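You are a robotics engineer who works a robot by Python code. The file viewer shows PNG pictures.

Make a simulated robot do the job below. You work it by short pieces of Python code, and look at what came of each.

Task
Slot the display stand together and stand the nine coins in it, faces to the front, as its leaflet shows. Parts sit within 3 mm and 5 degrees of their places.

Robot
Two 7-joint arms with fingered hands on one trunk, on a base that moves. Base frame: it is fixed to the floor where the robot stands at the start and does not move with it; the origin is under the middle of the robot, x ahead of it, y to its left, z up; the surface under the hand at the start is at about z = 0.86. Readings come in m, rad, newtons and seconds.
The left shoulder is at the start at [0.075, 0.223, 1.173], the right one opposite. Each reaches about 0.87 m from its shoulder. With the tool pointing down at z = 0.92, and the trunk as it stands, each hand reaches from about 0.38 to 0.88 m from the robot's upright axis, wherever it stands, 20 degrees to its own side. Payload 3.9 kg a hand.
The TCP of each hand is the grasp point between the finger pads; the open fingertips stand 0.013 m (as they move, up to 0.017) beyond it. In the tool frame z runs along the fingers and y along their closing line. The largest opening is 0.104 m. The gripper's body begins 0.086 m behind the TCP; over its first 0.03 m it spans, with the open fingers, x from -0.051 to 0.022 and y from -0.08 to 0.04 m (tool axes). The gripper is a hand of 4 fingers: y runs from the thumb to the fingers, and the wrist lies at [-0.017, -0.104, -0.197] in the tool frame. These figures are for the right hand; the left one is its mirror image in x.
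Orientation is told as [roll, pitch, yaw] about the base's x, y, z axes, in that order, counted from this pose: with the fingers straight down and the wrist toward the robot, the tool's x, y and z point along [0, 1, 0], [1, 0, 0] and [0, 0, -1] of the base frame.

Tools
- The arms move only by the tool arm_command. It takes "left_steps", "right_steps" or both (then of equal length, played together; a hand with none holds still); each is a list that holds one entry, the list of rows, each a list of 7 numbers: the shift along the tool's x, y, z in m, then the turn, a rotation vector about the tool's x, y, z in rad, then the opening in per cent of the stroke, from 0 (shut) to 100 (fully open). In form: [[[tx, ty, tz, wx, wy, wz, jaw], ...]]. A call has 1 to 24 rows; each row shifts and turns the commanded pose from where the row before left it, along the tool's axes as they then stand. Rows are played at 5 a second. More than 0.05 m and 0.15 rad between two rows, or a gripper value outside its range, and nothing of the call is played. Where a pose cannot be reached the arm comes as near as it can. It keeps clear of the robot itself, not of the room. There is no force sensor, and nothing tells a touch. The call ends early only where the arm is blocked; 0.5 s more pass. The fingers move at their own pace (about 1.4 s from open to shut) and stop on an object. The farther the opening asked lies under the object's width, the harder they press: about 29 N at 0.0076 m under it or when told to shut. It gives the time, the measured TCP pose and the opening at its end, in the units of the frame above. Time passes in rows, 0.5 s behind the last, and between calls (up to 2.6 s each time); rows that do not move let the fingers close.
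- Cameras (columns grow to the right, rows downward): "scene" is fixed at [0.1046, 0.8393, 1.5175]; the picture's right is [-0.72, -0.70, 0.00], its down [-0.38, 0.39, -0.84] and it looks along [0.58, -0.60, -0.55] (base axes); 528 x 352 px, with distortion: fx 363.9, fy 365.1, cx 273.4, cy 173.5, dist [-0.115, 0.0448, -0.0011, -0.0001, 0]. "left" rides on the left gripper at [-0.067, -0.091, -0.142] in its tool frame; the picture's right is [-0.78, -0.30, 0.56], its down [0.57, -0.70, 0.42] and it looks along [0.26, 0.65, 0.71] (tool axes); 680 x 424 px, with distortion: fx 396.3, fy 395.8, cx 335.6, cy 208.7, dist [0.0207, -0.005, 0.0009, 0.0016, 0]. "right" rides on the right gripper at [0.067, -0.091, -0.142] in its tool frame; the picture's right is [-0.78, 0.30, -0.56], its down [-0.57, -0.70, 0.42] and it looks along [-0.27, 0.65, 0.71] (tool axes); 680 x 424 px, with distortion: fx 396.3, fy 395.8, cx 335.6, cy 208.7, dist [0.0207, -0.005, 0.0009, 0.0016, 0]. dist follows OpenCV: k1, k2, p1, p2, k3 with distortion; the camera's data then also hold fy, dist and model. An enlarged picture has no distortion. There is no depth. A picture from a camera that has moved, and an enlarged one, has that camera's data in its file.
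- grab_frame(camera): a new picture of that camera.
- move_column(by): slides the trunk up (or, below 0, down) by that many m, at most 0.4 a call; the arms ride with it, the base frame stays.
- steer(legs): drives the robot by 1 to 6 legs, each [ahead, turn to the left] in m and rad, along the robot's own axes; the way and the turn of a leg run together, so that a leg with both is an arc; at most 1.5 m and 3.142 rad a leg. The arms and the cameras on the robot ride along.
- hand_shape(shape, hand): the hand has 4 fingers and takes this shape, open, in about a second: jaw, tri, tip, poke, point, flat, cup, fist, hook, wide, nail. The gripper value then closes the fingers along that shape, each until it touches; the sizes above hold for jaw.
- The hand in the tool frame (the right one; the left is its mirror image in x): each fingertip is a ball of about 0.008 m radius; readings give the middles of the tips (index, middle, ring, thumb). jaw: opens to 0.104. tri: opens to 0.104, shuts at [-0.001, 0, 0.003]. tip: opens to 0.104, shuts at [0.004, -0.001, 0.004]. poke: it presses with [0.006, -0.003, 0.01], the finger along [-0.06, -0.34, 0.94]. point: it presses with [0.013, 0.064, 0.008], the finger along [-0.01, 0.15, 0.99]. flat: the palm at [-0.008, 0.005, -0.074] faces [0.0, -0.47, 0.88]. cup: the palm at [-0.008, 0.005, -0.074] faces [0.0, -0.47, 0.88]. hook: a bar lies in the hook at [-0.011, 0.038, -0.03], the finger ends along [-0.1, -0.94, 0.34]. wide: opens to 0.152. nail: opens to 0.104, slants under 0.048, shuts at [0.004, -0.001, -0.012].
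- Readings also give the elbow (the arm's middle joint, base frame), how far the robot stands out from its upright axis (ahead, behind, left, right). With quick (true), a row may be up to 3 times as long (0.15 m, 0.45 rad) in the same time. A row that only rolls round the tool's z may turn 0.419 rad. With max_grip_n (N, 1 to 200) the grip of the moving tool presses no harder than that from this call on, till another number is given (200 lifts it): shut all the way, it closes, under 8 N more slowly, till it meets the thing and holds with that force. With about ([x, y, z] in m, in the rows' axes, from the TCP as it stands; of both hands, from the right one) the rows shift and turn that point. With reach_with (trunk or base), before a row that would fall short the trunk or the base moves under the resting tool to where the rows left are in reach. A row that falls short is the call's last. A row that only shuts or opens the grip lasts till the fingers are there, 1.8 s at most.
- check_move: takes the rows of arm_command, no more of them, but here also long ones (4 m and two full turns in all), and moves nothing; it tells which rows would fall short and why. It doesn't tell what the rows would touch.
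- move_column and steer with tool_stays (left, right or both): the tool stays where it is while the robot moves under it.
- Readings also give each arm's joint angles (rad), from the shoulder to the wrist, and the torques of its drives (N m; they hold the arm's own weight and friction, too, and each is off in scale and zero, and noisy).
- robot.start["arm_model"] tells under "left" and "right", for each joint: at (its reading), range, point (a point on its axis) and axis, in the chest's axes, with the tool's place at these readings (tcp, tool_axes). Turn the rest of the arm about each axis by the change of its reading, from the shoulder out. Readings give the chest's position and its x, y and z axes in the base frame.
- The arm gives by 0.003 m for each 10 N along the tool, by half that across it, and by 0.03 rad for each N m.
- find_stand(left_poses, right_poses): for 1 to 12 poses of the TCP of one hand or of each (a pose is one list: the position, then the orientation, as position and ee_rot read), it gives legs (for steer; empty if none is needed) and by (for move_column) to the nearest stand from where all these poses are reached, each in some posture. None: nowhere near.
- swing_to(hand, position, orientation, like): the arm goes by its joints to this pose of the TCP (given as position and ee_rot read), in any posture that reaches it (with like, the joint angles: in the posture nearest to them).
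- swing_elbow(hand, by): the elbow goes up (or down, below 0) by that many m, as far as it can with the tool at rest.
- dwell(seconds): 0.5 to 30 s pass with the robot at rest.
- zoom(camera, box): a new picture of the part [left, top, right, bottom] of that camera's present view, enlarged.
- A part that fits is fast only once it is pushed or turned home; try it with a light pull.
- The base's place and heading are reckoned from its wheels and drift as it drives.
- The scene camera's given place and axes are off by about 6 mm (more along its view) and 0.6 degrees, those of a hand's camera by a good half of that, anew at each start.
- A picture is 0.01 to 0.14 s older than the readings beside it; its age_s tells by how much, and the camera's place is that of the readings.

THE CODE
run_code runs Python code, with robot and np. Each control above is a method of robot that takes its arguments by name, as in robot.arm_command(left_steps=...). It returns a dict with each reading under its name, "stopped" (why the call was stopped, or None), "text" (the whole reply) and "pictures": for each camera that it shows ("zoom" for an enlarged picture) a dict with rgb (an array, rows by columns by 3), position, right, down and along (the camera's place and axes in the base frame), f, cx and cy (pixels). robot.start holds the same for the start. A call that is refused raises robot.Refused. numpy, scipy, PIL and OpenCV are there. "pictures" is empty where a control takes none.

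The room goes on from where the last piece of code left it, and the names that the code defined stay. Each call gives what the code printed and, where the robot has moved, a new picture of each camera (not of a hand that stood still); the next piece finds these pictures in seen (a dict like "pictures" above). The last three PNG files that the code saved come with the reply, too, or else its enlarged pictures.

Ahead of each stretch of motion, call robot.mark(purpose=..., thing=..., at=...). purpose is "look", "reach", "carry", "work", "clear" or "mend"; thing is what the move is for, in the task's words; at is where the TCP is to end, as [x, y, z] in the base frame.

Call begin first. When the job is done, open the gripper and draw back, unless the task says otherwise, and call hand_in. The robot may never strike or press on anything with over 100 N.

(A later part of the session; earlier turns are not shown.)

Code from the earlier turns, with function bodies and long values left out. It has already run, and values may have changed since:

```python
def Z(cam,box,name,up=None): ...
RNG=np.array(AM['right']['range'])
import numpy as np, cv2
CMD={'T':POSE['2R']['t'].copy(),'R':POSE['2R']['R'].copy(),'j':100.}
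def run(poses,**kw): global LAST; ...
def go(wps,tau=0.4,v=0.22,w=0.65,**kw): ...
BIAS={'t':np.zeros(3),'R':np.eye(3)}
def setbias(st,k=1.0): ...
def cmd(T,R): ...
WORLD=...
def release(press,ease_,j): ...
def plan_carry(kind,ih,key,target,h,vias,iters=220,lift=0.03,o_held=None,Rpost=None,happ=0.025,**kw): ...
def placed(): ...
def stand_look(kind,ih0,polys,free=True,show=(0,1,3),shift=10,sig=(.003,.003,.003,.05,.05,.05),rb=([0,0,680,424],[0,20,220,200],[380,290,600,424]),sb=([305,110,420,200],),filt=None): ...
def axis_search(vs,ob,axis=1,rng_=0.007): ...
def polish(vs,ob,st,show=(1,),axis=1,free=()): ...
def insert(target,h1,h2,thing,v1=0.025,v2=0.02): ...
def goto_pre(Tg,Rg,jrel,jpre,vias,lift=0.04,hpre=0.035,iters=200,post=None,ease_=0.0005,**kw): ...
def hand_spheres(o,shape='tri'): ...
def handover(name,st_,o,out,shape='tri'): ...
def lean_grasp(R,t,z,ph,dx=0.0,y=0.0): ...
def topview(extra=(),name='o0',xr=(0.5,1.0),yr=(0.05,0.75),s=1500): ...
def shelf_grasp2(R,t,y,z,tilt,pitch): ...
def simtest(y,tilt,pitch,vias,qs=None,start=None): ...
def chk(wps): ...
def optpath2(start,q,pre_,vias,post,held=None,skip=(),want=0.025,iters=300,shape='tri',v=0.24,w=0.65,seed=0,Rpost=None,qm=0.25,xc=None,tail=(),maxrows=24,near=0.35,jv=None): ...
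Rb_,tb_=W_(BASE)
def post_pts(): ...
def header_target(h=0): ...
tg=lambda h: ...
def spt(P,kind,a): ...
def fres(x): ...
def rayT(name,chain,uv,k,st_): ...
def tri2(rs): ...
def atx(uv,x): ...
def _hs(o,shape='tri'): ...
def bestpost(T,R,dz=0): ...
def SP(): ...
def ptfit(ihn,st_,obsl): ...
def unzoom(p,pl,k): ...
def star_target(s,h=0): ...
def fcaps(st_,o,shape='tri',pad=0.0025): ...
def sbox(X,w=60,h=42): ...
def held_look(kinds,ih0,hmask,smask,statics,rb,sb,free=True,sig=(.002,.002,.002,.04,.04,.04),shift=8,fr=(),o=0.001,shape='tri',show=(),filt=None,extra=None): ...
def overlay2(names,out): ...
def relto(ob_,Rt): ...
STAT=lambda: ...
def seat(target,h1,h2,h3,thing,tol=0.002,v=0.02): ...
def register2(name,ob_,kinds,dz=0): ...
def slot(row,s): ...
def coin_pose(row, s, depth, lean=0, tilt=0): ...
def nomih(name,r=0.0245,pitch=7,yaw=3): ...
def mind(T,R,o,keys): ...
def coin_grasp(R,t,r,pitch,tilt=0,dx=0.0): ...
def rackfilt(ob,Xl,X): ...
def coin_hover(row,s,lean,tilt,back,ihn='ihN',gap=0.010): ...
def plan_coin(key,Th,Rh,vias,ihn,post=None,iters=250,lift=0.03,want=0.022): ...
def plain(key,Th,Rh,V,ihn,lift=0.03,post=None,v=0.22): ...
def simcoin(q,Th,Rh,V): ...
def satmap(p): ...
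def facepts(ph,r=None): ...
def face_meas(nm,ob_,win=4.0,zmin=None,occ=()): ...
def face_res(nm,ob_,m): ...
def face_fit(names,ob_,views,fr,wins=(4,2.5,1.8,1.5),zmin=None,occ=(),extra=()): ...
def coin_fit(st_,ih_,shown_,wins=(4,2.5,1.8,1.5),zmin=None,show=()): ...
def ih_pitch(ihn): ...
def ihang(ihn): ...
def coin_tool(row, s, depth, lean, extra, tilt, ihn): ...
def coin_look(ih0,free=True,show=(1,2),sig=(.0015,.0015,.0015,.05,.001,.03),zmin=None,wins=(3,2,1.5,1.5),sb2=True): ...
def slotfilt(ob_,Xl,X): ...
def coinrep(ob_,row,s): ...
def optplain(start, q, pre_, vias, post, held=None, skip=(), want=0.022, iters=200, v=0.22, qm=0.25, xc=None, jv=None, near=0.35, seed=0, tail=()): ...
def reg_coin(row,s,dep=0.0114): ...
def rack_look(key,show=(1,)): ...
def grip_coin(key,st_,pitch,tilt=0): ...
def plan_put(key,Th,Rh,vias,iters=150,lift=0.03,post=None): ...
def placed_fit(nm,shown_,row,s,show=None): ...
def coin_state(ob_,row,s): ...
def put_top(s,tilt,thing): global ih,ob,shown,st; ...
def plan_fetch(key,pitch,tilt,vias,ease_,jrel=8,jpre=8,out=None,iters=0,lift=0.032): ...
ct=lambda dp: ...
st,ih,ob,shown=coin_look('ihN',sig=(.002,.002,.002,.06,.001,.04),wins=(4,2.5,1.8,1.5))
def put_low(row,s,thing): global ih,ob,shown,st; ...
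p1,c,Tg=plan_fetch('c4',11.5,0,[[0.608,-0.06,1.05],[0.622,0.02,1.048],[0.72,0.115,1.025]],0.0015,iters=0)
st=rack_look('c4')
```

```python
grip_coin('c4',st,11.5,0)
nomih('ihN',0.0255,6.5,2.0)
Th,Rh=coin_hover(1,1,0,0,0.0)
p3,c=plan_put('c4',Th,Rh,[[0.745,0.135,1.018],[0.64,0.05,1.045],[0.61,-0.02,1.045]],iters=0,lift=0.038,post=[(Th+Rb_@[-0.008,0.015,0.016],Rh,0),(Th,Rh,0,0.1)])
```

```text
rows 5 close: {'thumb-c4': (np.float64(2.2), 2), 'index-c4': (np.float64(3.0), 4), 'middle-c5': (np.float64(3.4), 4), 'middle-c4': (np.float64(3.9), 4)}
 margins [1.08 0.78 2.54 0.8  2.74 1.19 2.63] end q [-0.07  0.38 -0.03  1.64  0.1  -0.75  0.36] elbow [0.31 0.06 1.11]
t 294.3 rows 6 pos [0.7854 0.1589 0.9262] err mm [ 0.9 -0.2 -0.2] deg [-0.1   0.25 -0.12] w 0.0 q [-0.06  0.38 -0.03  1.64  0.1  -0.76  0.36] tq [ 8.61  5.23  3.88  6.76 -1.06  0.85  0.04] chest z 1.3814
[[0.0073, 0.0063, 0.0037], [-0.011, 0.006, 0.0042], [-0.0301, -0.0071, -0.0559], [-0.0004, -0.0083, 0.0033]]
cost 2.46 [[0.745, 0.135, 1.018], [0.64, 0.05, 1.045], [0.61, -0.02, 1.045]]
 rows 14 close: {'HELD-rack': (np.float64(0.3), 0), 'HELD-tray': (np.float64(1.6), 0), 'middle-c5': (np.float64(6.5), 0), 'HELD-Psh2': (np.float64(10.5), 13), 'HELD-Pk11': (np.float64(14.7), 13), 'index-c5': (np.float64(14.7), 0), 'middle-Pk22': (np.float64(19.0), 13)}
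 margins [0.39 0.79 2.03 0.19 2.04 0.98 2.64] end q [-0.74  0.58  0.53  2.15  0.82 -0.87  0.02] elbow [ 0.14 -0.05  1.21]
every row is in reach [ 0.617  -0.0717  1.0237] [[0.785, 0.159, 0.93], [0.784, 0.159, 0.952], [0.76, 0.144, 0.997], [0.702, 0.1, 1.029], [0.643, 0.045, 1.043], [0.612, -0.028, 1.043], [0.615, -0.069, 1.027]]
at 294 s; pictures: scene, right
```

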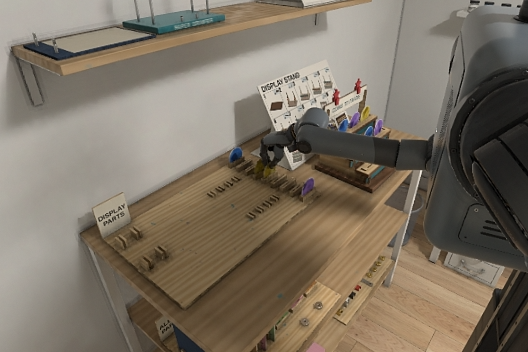

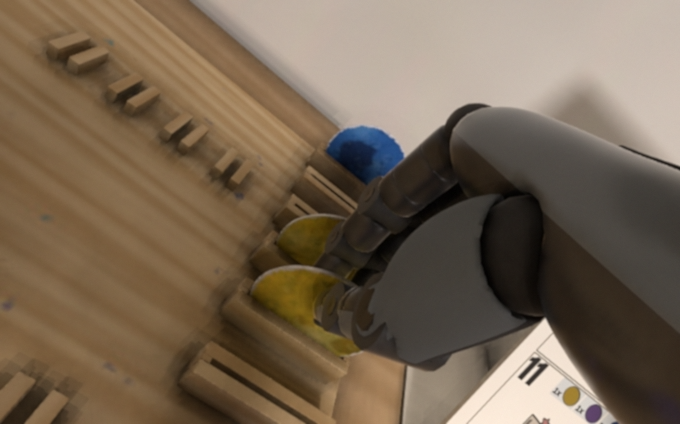

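```python
assert 'every row' in c
row,s=1,1
robot.mark(purpose='carry',thing='yellow coin for the middle row',at=list(map(float,Th))); del WORLD['c4']; run(p3); st,ih,ob,shown=coin_look('ihN',sig=(.002,.002,.002,.06,.001,.04),wins=(4,2.5,1.8,1.5)); coinrep(ob,row,s)
```

```text
t 297.4 rows 14 pos [ 0.6167 -0.0719  1.025 ] err mm [-0.3 -0.2  1.3] deg [ 0.09  0.26 -0.15] w 0.0 q [-0.73  0.57  0.53  2.15  0.82 -0.89  0.02] tq [-0.3   7.74  6.74  5.24 -0.91  0.87  0.16] chest z 1.3814
{'v297': (562, 0.51), 'v298': (416, 0.63), 'v299': (514, 0.81)}
{'v297h': (70, 0.17), 'v298h': (78, 0.2), 'v299h': (75, 0.13)} sd [0.11 0.12 0.21 0.17 0.06 0.19]
tcp in part [-0.34  2.76 24.34] part in tool [ 7.59 -0.01  2.07]
bias [-0.7  0.3  0.6] [ 0.17  0.26 -0.06]
centre [-0.91 -0.32 43.31] lean -1.34 yaw -0.13 bottom [-1.65 -0.32 11.78] x at mouth -1.93
at 297 s; pictures: scene, right, o0.png, o1.png
```

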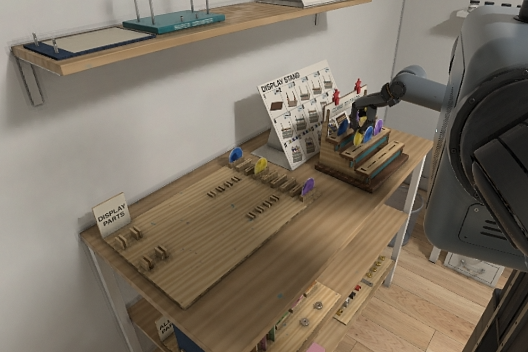

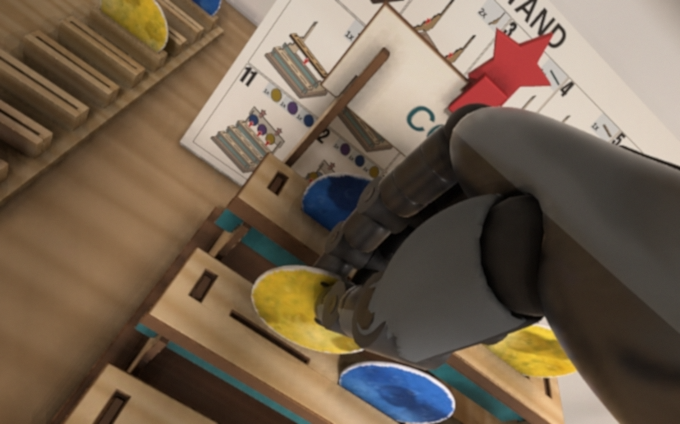

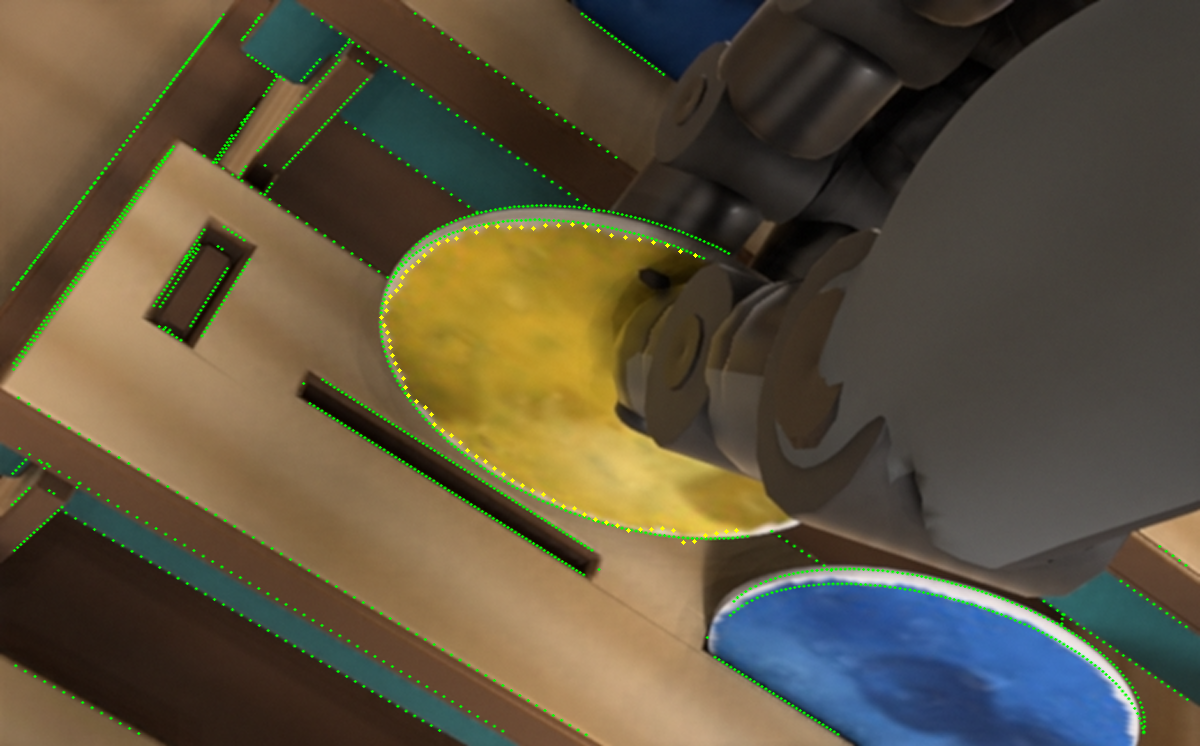

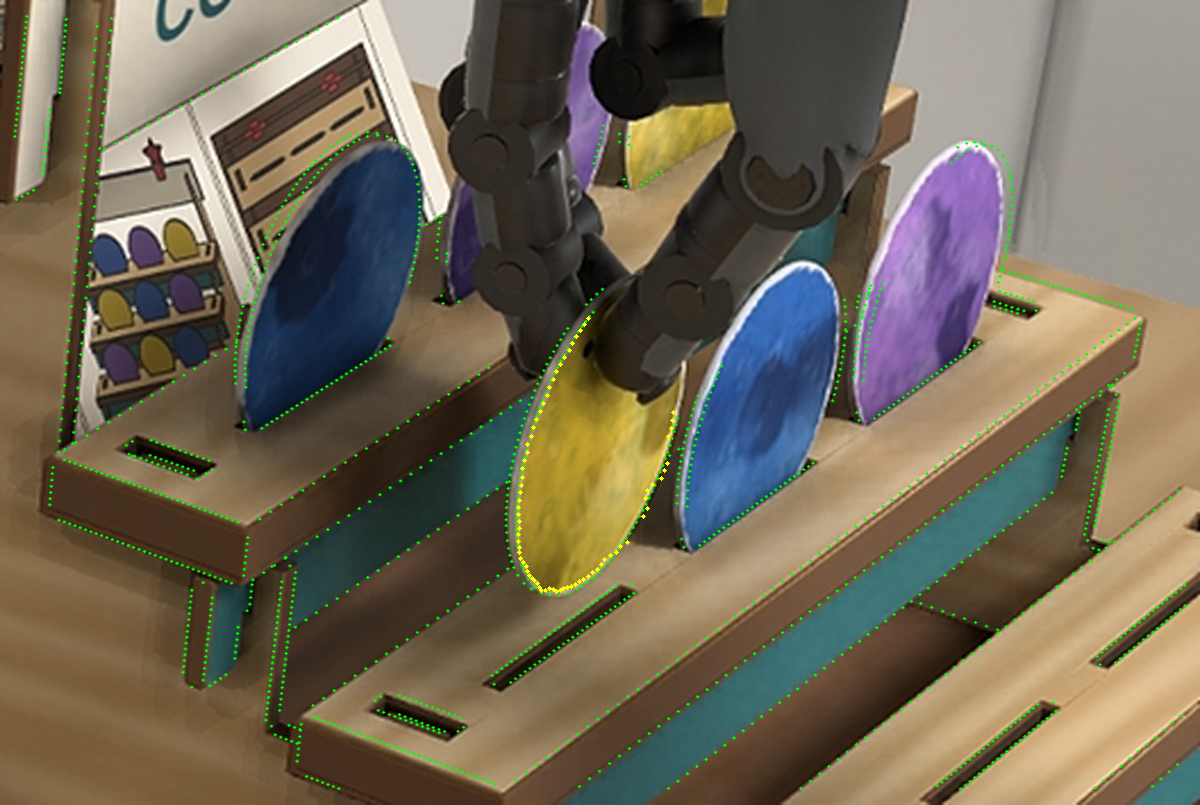

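```python
put_low(1,1,'yellow coin into the middle row, left slot')
```

```text
{'Phdr': 52.2, 'Pk21': 36.4, 'Pk20': 89.9, 'Pk22': 14.7, 'Pk10': 93.5, 'Pk11': 30.6}
t 298.8 rows 6 pos [ 0.6171 -0.0706  1.0109] err mm [-0.2  0.7  1.9] deg [ 0.01  0.27 -0.38] w 0.0 q [-0.73  0.55  0.5   2.13  0.79 -0.84 -0.01] tq [-0.97  6.76  6.65  4.76 -0.87  0.86  0.09] chest z 1.3814
{'v301': (531, 0.5), 'v302': (355, 0.76), 'v303': (491, 0.68)}
{'v301h': (51, 0.19), 'v302h': (58, 0.19), 'v303h': (54, 0.14)} sd [0.12 0.12 0.25 0.24 0.06 0.19]
tcp in part [-0.27  2.6  24.34] part in tool [ 7.6  -0.    2.27]
bias [-0.1 -0.1  1.2] [ 0.07  0.31 -0.2 ]
centre [ 0.43 -0.31 29.13] lean -0.07 yaw -0.33 bottom [ 0.4  -0.31 -2.41] x at mouth 0.40
t 300.1 rows 5 pos [ 0.6171 -0.0719  1.0018] err mm [ 0.3 -0.8  3.2] deg [-0.07  0.27 -0.08] w 0.0 q [-0.72  0.54  0.49  2.11  0.8  -0.82 -0.03] tq [-1.26  6.67  5.61  4.15 -0.82  0.66  0.1 ] chest z 1.3815
{'v305': (522, 0.55), 'v306': (341, 0.84), 'v307': (478, 0.65)}
{'v305h': (38, 0.18), 'v306h': (42, 0.21), 'v307h': (43, 0.15)} sd [0.12 0.14 0.36 0.38 0.06 0.23]
tcp in part [-0.32  2.44 24.16] part in tool [ 7.73 -0.01  2.17]
bias [-0.   0.   2.1] [-0.02  0.35 -0.  ]
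centre [ 0.08  0.2  19.86] lean -0.18 yaw 0.28 bottom [ -0.02   0.2  -11.68] x at mouth 0.02
at 300 s; pictures: scene, right, o0.png, o1.png
```

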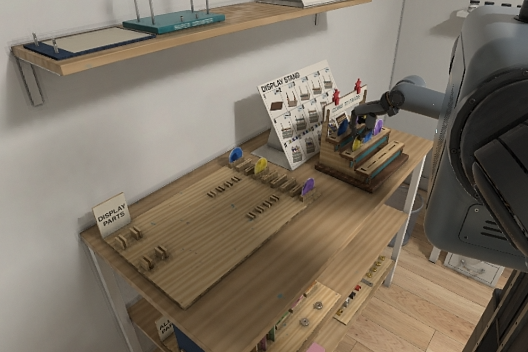

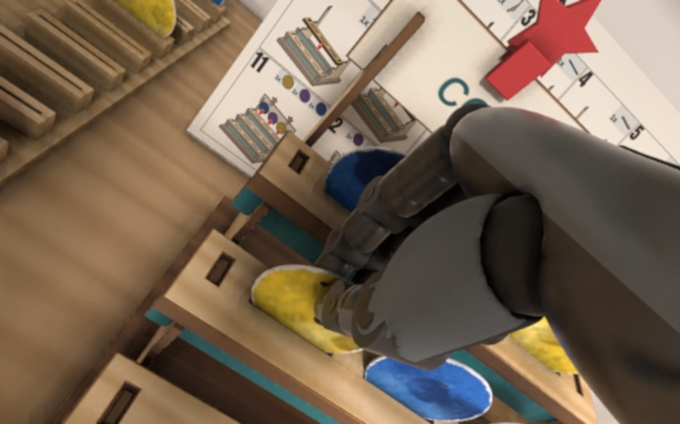

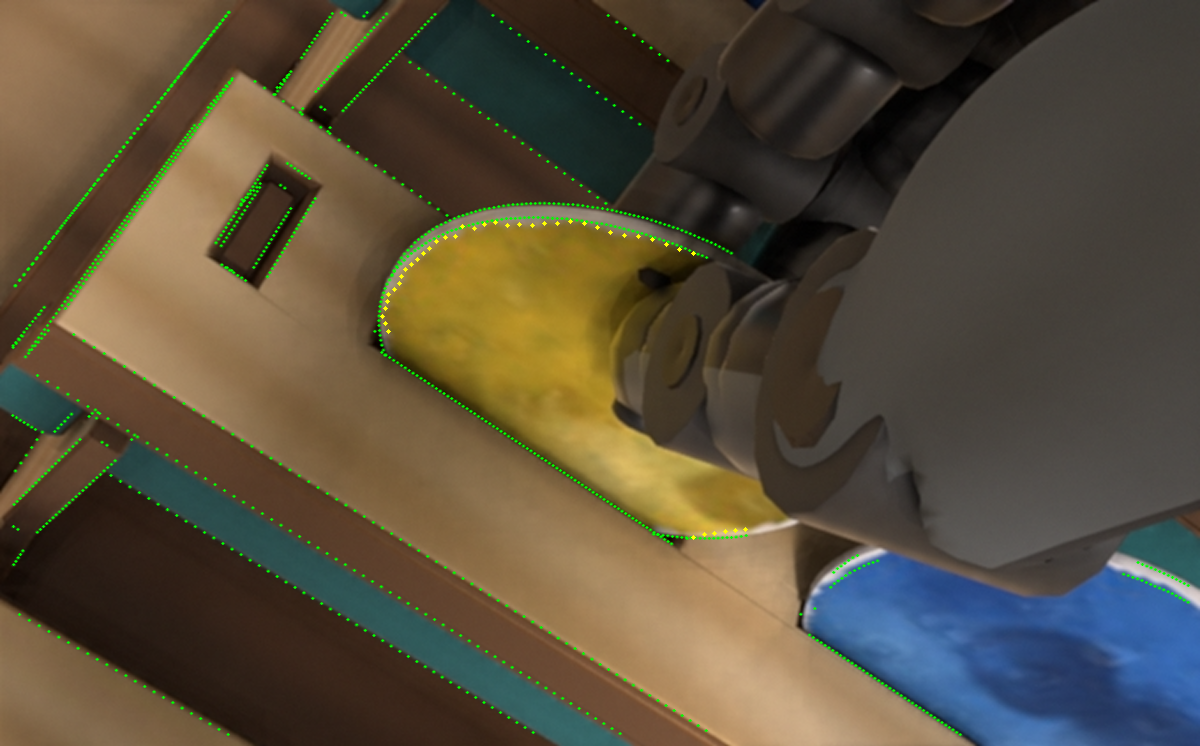

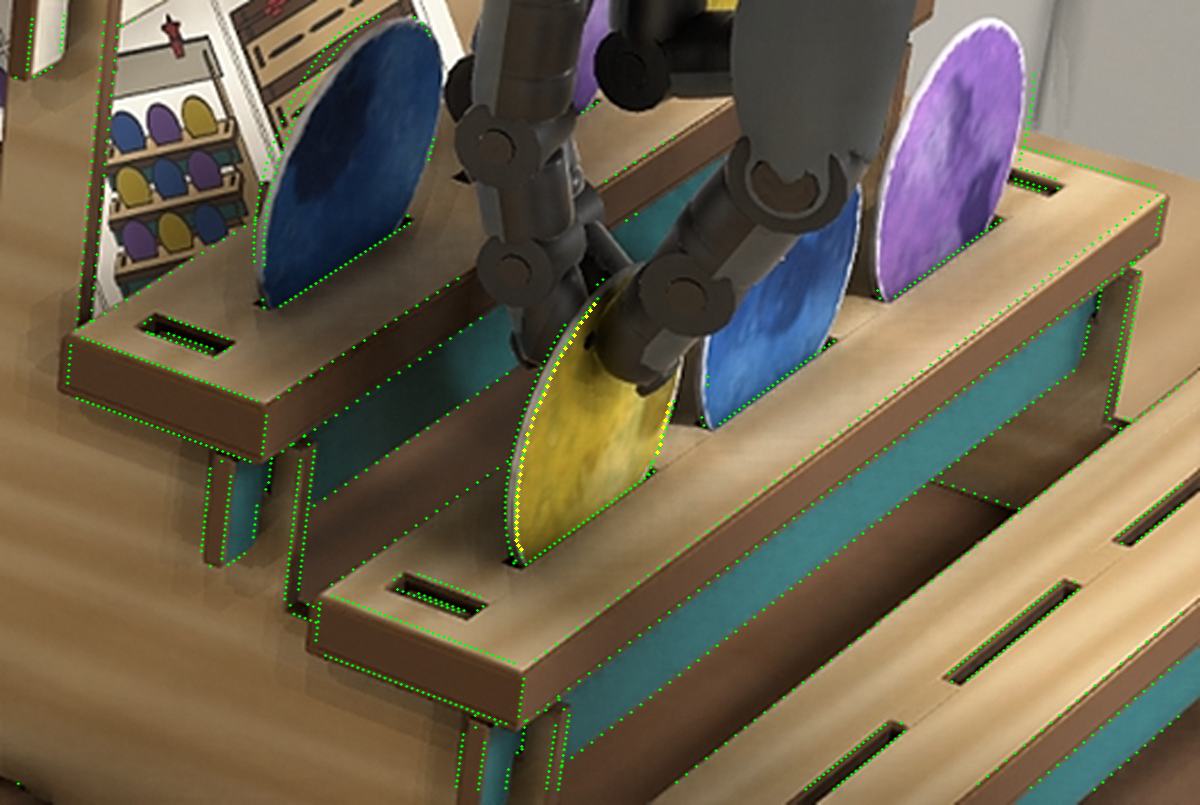

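```python
reg_coin(1,1); BIAS['t']*=0;BIAS['R']=np.eye(3)
p1,c,Tg=plan_fetch('c8',7.5,0,[[0.618,0.0,1.047],[0.72,0.10,1.04],[0.87,0.15,1.015]],0.002,iters=0)
print(len(p1),np.round([q[0] for q in p1],3).tolist())
print(RNG)
for s_ in (-1,0,1): print(coin_hover(0,s_,0,0,0.0)[0])
```

```text
cost 3.23 [[0.618, 0.0, 1.047], [0.72, 0.1, 1.04], [0.87, 0.15, 1.015]]
 rows 16 close: {'thumb-Pk12': (np.float64(2.7), 0), 'index-Pk12': (np.float64(2.8), 1), 'middle-Pk12': (np.float64(3.5), 1)}
 margins [0.4  0.91 2.03 0.22 2.05 0.92 2.64] end q [ 0.5   0.5  -0.13  1.    0.34 -0.73  0.28] elbow [0.46 0.1  1.18]
 rows 11 close: {'thumb-Pk12': (np.float64(12.9), 0), 'middle-Pk12': (np.float64(14.4), 0), 'index-Pk12': (np.float64(17.2), 0), 'middle-Pk22': (np.float64(19.8), 0), 'ring-Phdr': (np.float64(22.0), 3)}
 margins [0.41 0.92 2.06 0.22 2.13 0.92 2.64] end q [ 0.47  0.53 -0.11  1.09  0.36 -0.79  0.28] elbow [0.46 0.09 1.17]
 rows 5 close: {'thumb-c8': (np.float64(2.5), 2), 'index-c8': (np.float64(3.1), 4), 'middle-c8': (np.float64(4.1), 2)}
 margins [1.65 0.88 2.42 0.86 2.52 1.28 2.72] end q [ 0.52  0.48 -0.15  0.89  0.34 -0.65  0.27] elbow [0.47 0.11 1.18]
every row is in reach
16 [[0.617, -0.071, 1.004], [0.616, -0.071, 1.014], [0.616, -0.066, 1.028], [0.617, -0.041, 1.038], [0.626, -0.002, 1.044], [0.65, 0.031, 1.045], [0.681, 0.062, 1.043], [0.713, 0.09, 1.04], [0.751, 0.11, 1.035], [0.791, 0.124, 1.028], [0.832, 0.137, 1.021], [0.872, 0.15, 1.01], [0.908, 0.16, 0.992], [0.928, 0.168, 0.972], [0.932, 0.173, 0.957], [0.932, 0.174, 0.953]]
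[[-1.1519  2.9671]
 [-0.4014  2.5656]
 [-2.5656  2.5656]
 [ 0.0349  2.5133]
 [-2.8623  2.8623]
 [-2.0071  2.0071]
 [-3.002   3.002 ]]
[ 0.5654 -0.2226  0.9878]
[ 0.5612 -0.1487  0.9879]
[ 0.5569 -0.0748  0.9881]
at 300 s; pictures: scene
```

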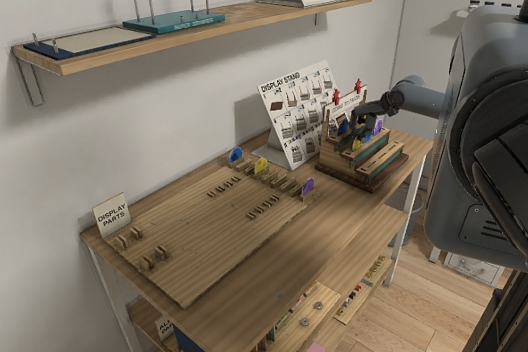

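```python
robot.mark(purpose='clear',thing='yellow coin in the middle row',at=list(map(float,CMD['T']+[0,0,0.03])))
release(0,0.002,8)
robot.mark(purpose='reach',thing='blue coin for the front row',at=list(map(float,Tg)))
run(p1); st=rack_look('c8')
Z('scene',[310,72,410,172],'o1',2.2)
```

```text
t 301.7 rows 2 pos [ 0.6172 -0.0694  1.0016] err mm [0.4 1.7 1. ] deg [ 0.03  0.4  -0.18] w 0.0086 q [-0.73  0.55  0.49  2.11  0.8  -0.82 -0.03] tq [-1.35  7.53  6.84  4.97 -0.85  0.83  0.14] chest z 1.3814
t 305.4 rows 16 pos [0.9321 0.1751 0.9533] err mm [-0.2  0.6  0.8] deg [ 0.23  0.2  -0.13] w 0.0087 q [ 0.5   0.5  -0.12  1.    0.34 -0.74  0.28] tq [15.37  8.32  3.85  6.09 -1.1   0.75  0.15] chest z 1.382
{'v308': (24, 0.45), 'v309': (38, 0.41)}
tcp in coin [ 0.   3.1 51.2] bias [-0.1  1.1  0.2]
at 305 s; pictures: scene, right, o0.png, o1.png
```

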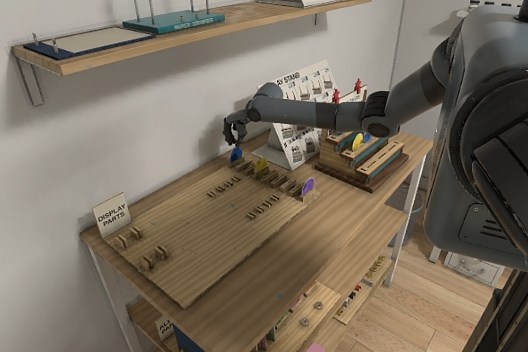

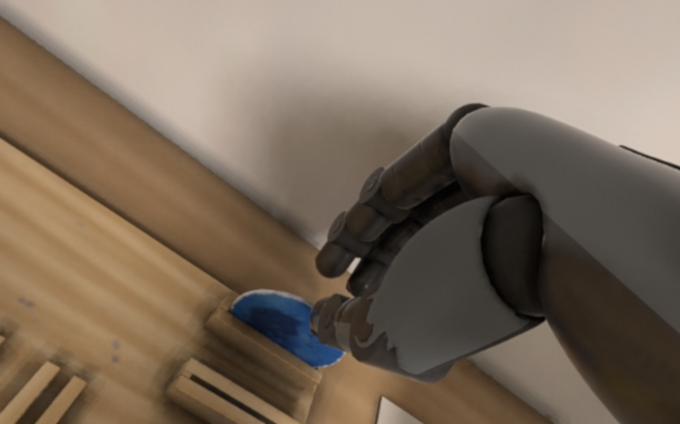

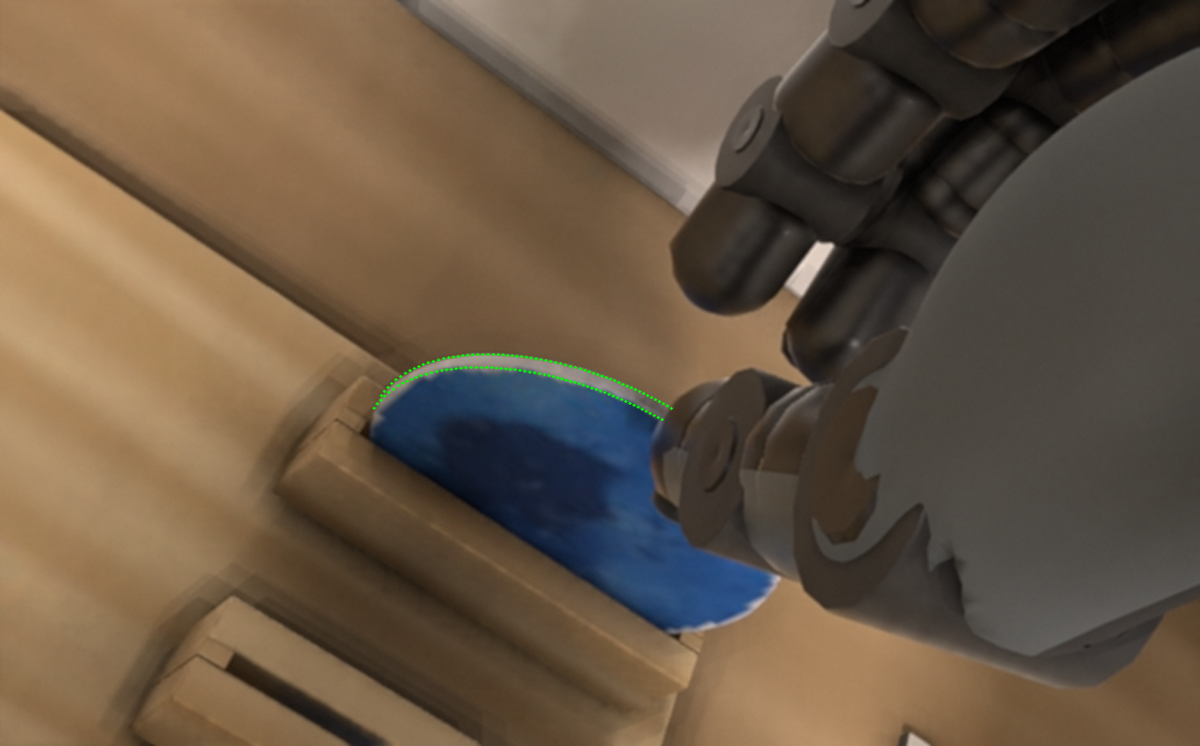

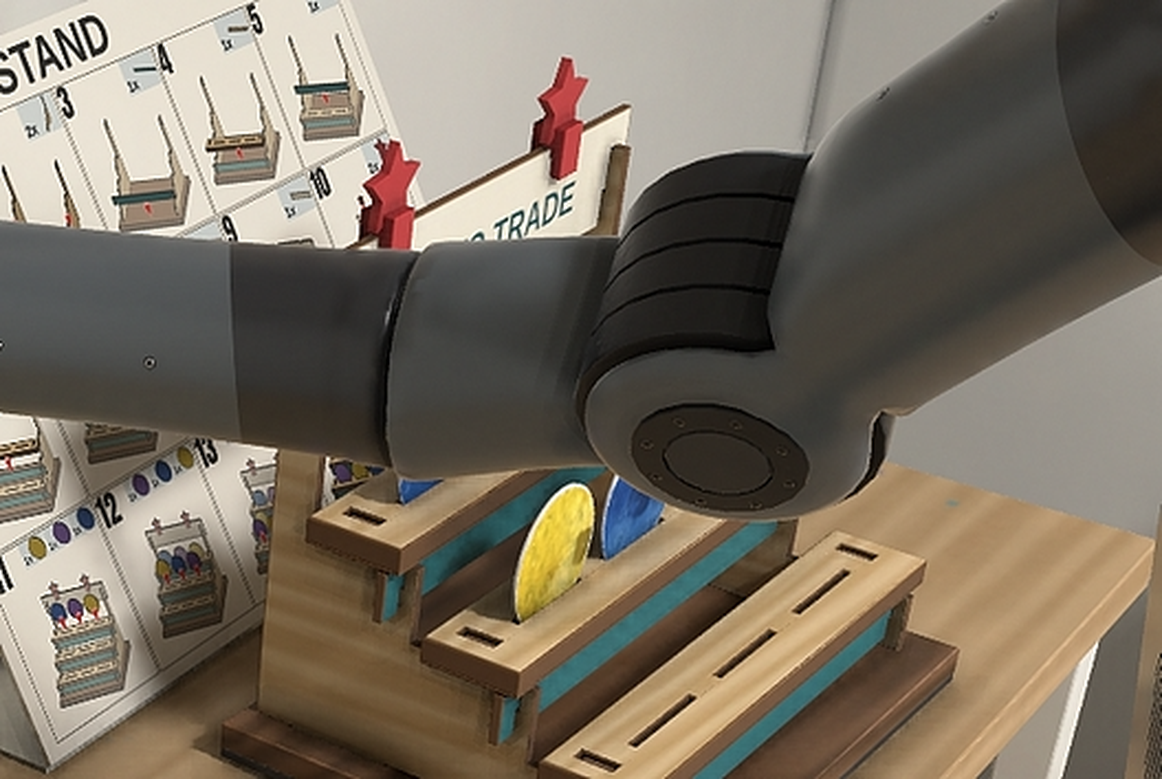

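```python
grip_coin('c8',st,7.5,0)
nomih('ihN',0.025,6.5,2.0)
Th,Rh=coin_hover(0,-1,0,0,0.0)
p3,c=plan_put('c8',Th,Rh,[[0.89,0.155,1.018],[0.72,0.115,1.04],[0.59,0.03,1.02],[0.548,-0.06,1.005],[0.55,-0.15,1.003]],iters=0,lift=0.038,post=[(Th+Rb_@[-0.008,0.015,0.013],Rh,0),(Th,Rh,0,0.1)])
```

```text
rows 5 close: {'thumb-c8': (np.float64(2.7), 2), 'index-c8': (np.float64(2.9), 4), 'middle-c8': (np.float64(3.8), 4)}
 margins [1.65 0.88 2.43 0.86 2.52 1.28 2.73] end q [ 0.52  0.48 -0.14  0.89  0.34 -0.65  0.26] elbow [0.46 0.11 1.18]
t 307.5 rows 6 pos [0.9307 0.174  0.9281] err mm [-1.4  0.4  1.7] deg [ 0.11  0.08 -0.35] w 0.0 q [ 0.52  0.47 -0.14  0.89  0.33 -0.65  0.27] tq [15.69  7.85  3.09  5.72 -0.97  0.97  0.1 ] chest z 1.382
[[0.0079, 0.007, 0.0044], [-0.0111, 0.007, 0.0029], [-0.0307, -0.0074, -0.0549], [-0.0005, -0.0083, 0.0028]]
cost 7.56 [[0.89, 0.155, 1.018], [0.72, 0.115, 1.04], [0.59, 0.03, 1.02], [0.548, -0.06, 1.005], [0.55, -0.15, 1.003]]
 rows 21 close: {'HELD-rack': (np.float64(0.3), 0), 'HELD-tray': (np.float64(1.6), 0), 'HELD-Psh1': (np.float64(10.5), 20), 'HELD-Psh2': (np.float64(11.8), 13), 'middle-Pk10': (np.float64(19.3), 20)}
 margins [0.14 0.85 1.89 0.16 1.4  0.89 2.49] end q [-0.9   0.77  0.67  1.75  1.46 -0.68 -0.51] elbow [ 0.14 -0.09  1.27]
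every row is in reach [ 0.5654 -0.2226  0.9873] [[0.932, 0.174, 0.93], [0.932, 0.173, 0.954], [0.899, 0.16, 1.002], [0.824, 0.14, 1.027], [0.741, 0.119, 1.037], [0.666, 0.08, 1.032], [0.598, 0.03, 1.02], [0.558, -0.043, 1.008], [0.55, -0.127, 1.003], [0.558, -0.203, 0.997], [0.565, -0.223, 0.987]]
at 307 s; pictures: scene, right
```

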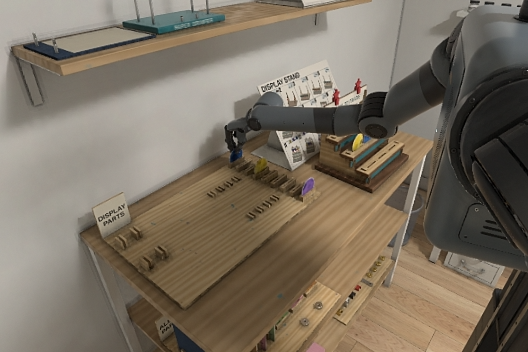

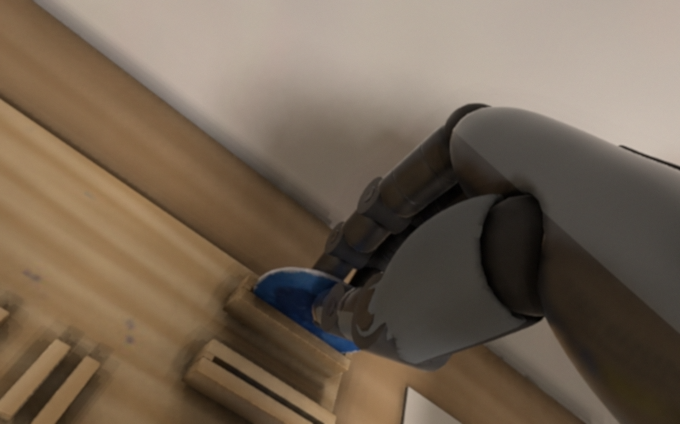

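```python
post=[(Th+Rb_@[-0.008,0.015,0.013],Rh,0),(Th,Rh,0,0.1)]
for V in ([[0.89,0.155,1.018],[0.70,0.11,1.03],[0.575,0.035,1.005],[0.545,-0.05,0.998],[0.55,-0.15,1.0]],
          [[0.89,0.155,1.018],[0.70,0.10,1.035],[0.58,0.02,1.03],[0.548,-0.06,1.01],[0.55,-0.15,1.003]]):
    p3,c=plan_put('c8',Th,Rh,V,iters=0,lift=0.038,post=post)
```

```text
cost 10.17 [[0.89, 0.155, 1.018], [0.7, 0.11, 1.03], [0.575, 0.035, 1.005], [0.545, -0.05, 0.998], [0.55, -0.15, 1.0]]
 rows 21 close: {'HELD-rack': (np.float64(0.4), 0), 'HELD-tray': (np.float64(1.7), 0), 'HELD-Psh1': (np.float64(10.5), 20), 'HELD-Psh2': (np.float64(16.3), 13), 'middle-Pk10': (np.float64(19.3), 20)}
 margins [0.1  0.83 1.92 0.16 1.34 0.92 2.5 ] end q [-0.95  0.83  0.64  1.74  1.52 -0.62 -0.51] elbow [ 0.14 -0.1   1.29]
every row is in reach [ 0.5654 -0.2226  0.9873] [[0.932, 0.174, 0.93], [0.932, 0.173, 0.954], [0.897, 0.159, 1.003], [0.82, 0.138, 1.022], [0.735, 0.118, 1.028], [0.657, 0.084, 1.021], [0.587, 0.037, 1.007], [0.551, -0.039, 1.0], [0.549, -0.125, 0.999], [0.558, -0.203, 0.997], [0.565, -0.223, 0.987]]
cost 6.24 [[0.89, 0.155, 1.018], [0.7, 0.1, 1.035], [0.58, 0.02, 1.03], [0.548, -0.06, 1.01], [0.55, -0.15, 1.003]]
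 rows 21 close: {'HELD-rack': (np.float64(0.3), 0), 'HELD-tray': (np.float64(1.6), 0), 'HELD-Psh1': (np.float64(10.5), 20), 'middle-Pk10': (np.float64(19.3), 20), 'HELD-Psh2': (np.float64(19.4), 13)}
 margins [0.15 0.85 1.88 0.14 1.41 0.91 2.49] end q [-0.89  0.75  0.68  1.75  1.45 -0.7  -0.52] elbow [ 0.14 -0.09  1.26]
every row is in reach [ 0.5654 -0.2226  0.9873] [[0.932, 0.174, 0.93], [0.932, 0.173, 0.954], [0.9, 0.16, 1.001], [0.825, 0.136, 1.024], [0.743, 0.112, 1.031], [0.665, 0.077, 1.034], [0.596, 0.028, 1.03], [0.556, -0.043, 1.015], [0.55, -0.127, 1.005], [0.558, -0.203, 0.997], [0.565, -0.223, 0.987]]
at 307 s; pictures: scene
```

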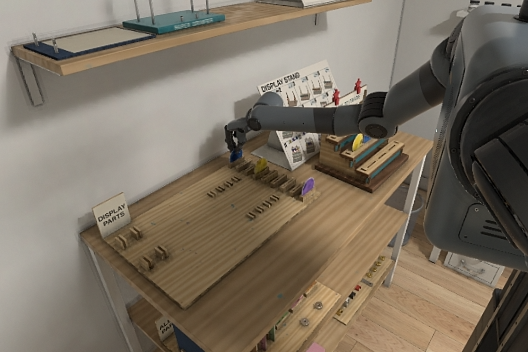

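```python
assert 'every row' in c
row,s=0,-1
robot.mark(purpose='carry',thing='blue coin for the front row',at=list(map(float,Th))); del WORLD['c8']; run(p3); st,ih,ob,shown=coin_look('ihN',sig=(.002,.002,.002,.06,.001,.04),wins=(4,2.5,1.8,1.5)); coinrep(ob,row,s)
```

```text
t 312.2 rows 21 pos [ 0.5645 -0.2219  0.9896] err mm [-0.9  0.7  2.3] deg [-0.06  0.08  0.03] w 0.0007 q [-0.8   0.65  0.74  1.76  1.35 -0.82 -0.53] tq [-3.31 10.02  8.09  3.46 -0.56  0.76  0.04] chest z 1.3815
{'v311': (606, 0.58), 'v312': (286, 0.74), 'v313': (419, 0.72)}
{'v311h': (77, 0.21), 'v312h': (77, 0.19), 'v313h': (76, 0.08)} sd [0.11 0.11 0.2  0.16 0.06 0.16]
tcp in part [-0.59  3.4  25.96] part in tool [ 5.3  -0.1  -0.13]
bias [-0.6  0.6  1.7] [-0.04  0.05  0.05]
centre [ 0.64 -0.85 42.31] lean 1.14 yaw 2.18 bottom [ 1.27 -0.82 10.77] x at mouth 1.48
at 312 s; pictures: scene, right, o0.png, o1.png
```

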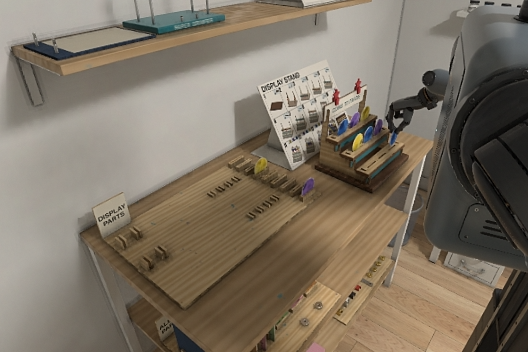

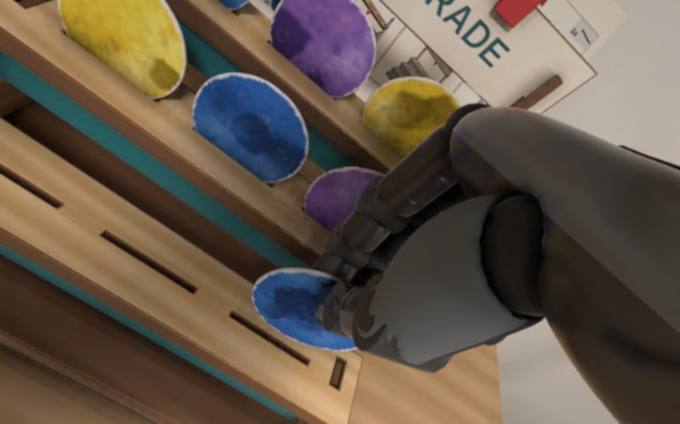

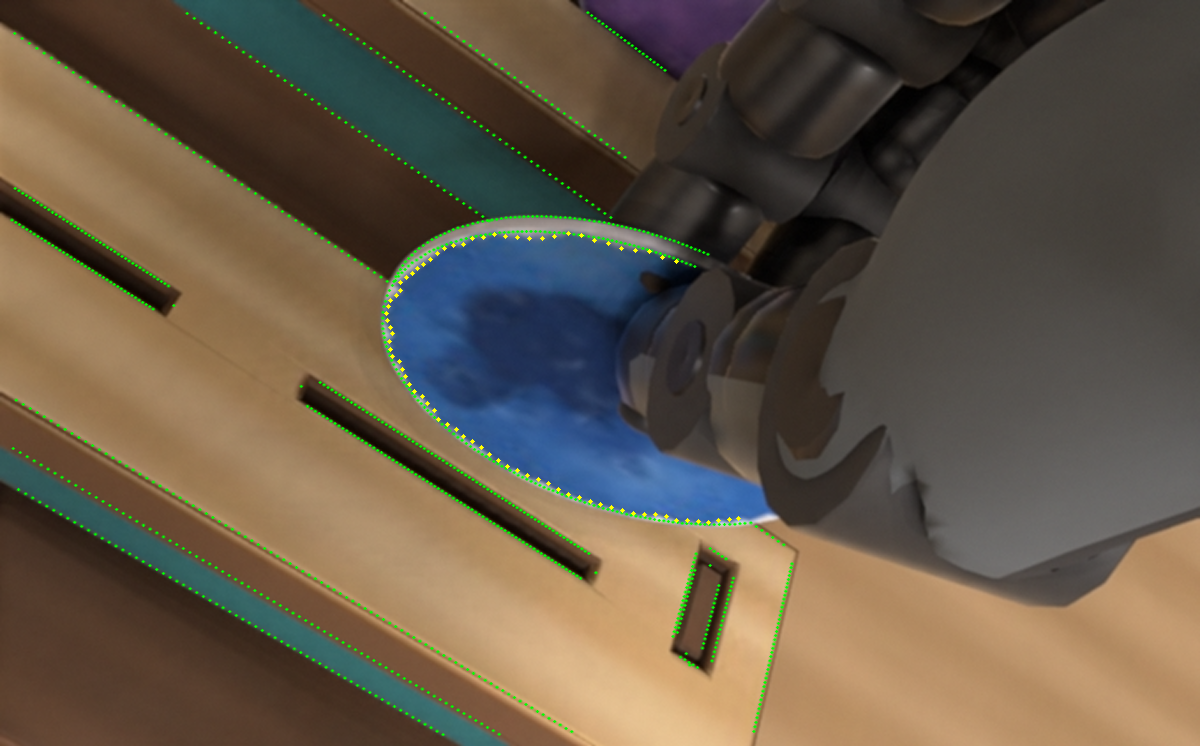

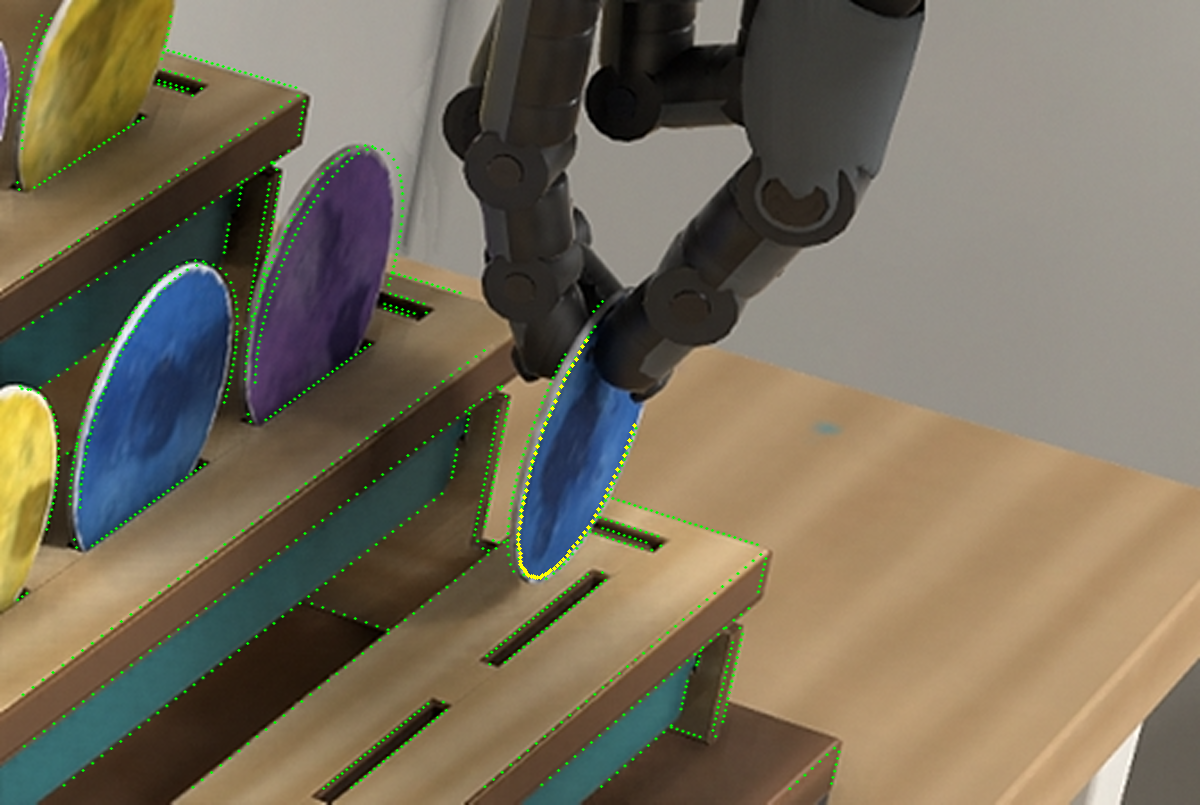

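```python
put_low(0,-1,'blue coin into the front row, right slot')
```

```text
{'Phdr': 116.5, 'Pk21': 89.5, 'Pk20': 74.6, 'Pk22': 132.0, 'Pk10': 15.1, 'Pk11': 41.3, 'Pk12': 102.6}
t 313.7 rows 6 pos [ 0.5635 -0.2218  0.9784] err mm [-1.9 -0.   4.8] deg [0.13 0.26 0.02] w 0.0008 q [-0.78  0.65  0.71  1.75  1.29 -0.81 -0.47] tq [-3.1   9.81  6.83  2.05 -0.5   0.36  0.02] chest z 1.383
{'v315': (603, 0.58), 'v316': (278, 0.78), 'v317': (420, 0.64)}
{'v315h': (66, 0.2), 'v316h': (66, 0.17), 'v317h': (67, 0.1)} sd [0.11 0.11 0.21 0.19 0.06 0.17]
tcp in part [-0.77  3.58 25.58] part in tool [ 5.71 -0.06  0.7 ]
bias [-1.3  0.4  3.9] [0.11 0.19 0.12]
centre [-0.76 -0.21 31.15] lean -0.55 yaw -0.76 bottom [-1.06 -0.21 -0.39] x at mouth -1.05
NOT IN
at 314 s; pictures: scene, right, o0.png, o1.png
```

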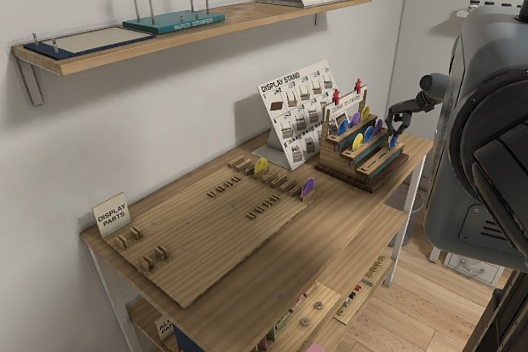

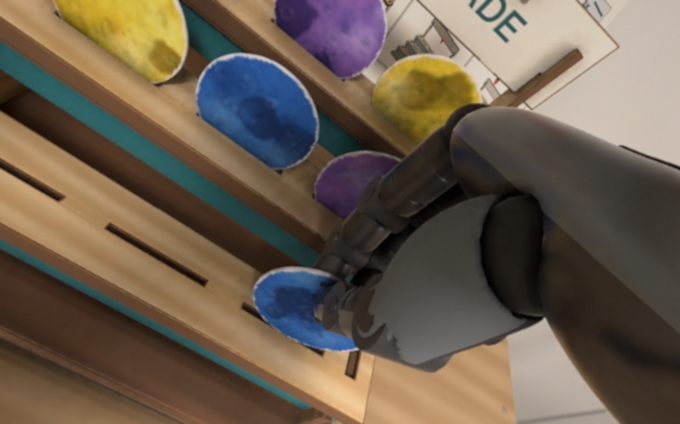

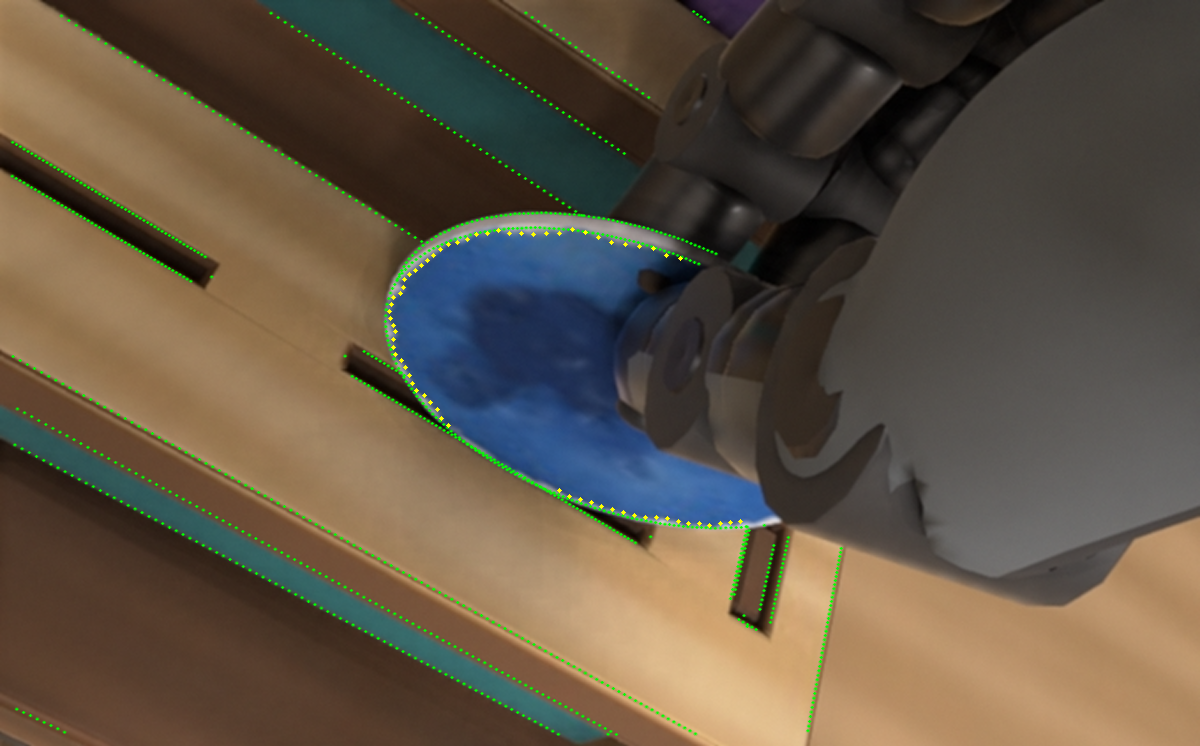

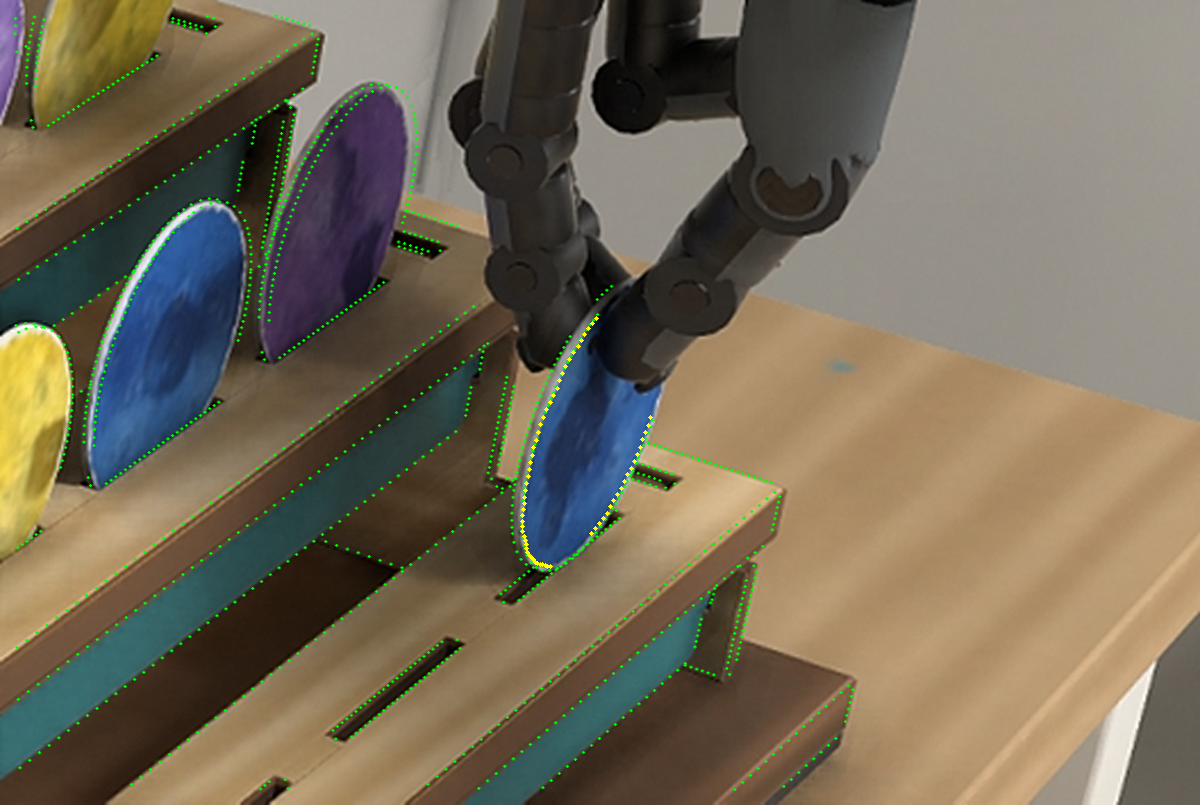

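```python
setbias(st); BIAS['t'][2]=0.0017; BIAS['t'][0]=-0.0011; ihF=ih
ct=lambda dp:cmd(*coin_tool(row,s,dp,0,0,0,ihF))
print(CMD['T'],ct(-0.001)[0],ct(0.0035)[0])
robot.mark(purpose='mend',thing='blue coin into the front row, right slot',at=list(map(float,ct(0.0035)[0])))
run([(*ct(-0.001),0.0),(*ct(-0.001),0.0),(*ct(0.0012),0.0),(*ct(0.0035),0.0)])
zm=slot(row,s)[1][2]+0.002
st,ih,ob,shown=coin_look(ihF,zmin=zm); coinrep(ob,row,s)
```

```text
[ 0.5654 -0.2218  0.9736] [ 0.5656 -0.2215  0.9772] [ 0.5656 -0.2215  0.9727]
t 314.7 rows 4 pos [ 0.5651 -0.2214  0.975 ] err mm [-0.5  0.1  2.3] deg [-0.11  0.45 -0.28] w 0.0008 q [-0.78  0.64  0.7   1.74  1.3  -0.8  -0.49] tq [-3.04  9.76  8.24  3.6  -0.49  0.8   0.03] chest z 1.3825
{'v319': (601, 0.59), 'v320': (272, 0.68), 'v321': (419, 0.68)}
{'v319h': (54, 0.19), 'v320h': (54, 0.19), 'v321h': (52, 0.09)} sd [0.12 0.12 0.25 0.24 0.06 0.18]
tcp in part [-1.02  3.71 26.38] part in tool [ 5.22 -0.06  0.66]
bias [-1.   0.   1.3] [-0.08  0.39 -0.19]
centre [ 0.39 -0.61 26.88] lean 0.28 yaw -0.27 bottom [ 0.54 -0.61 -4.66] x at mouth 0.52
at 315 s; pictures: scene, right, o0.png, o1.png
```

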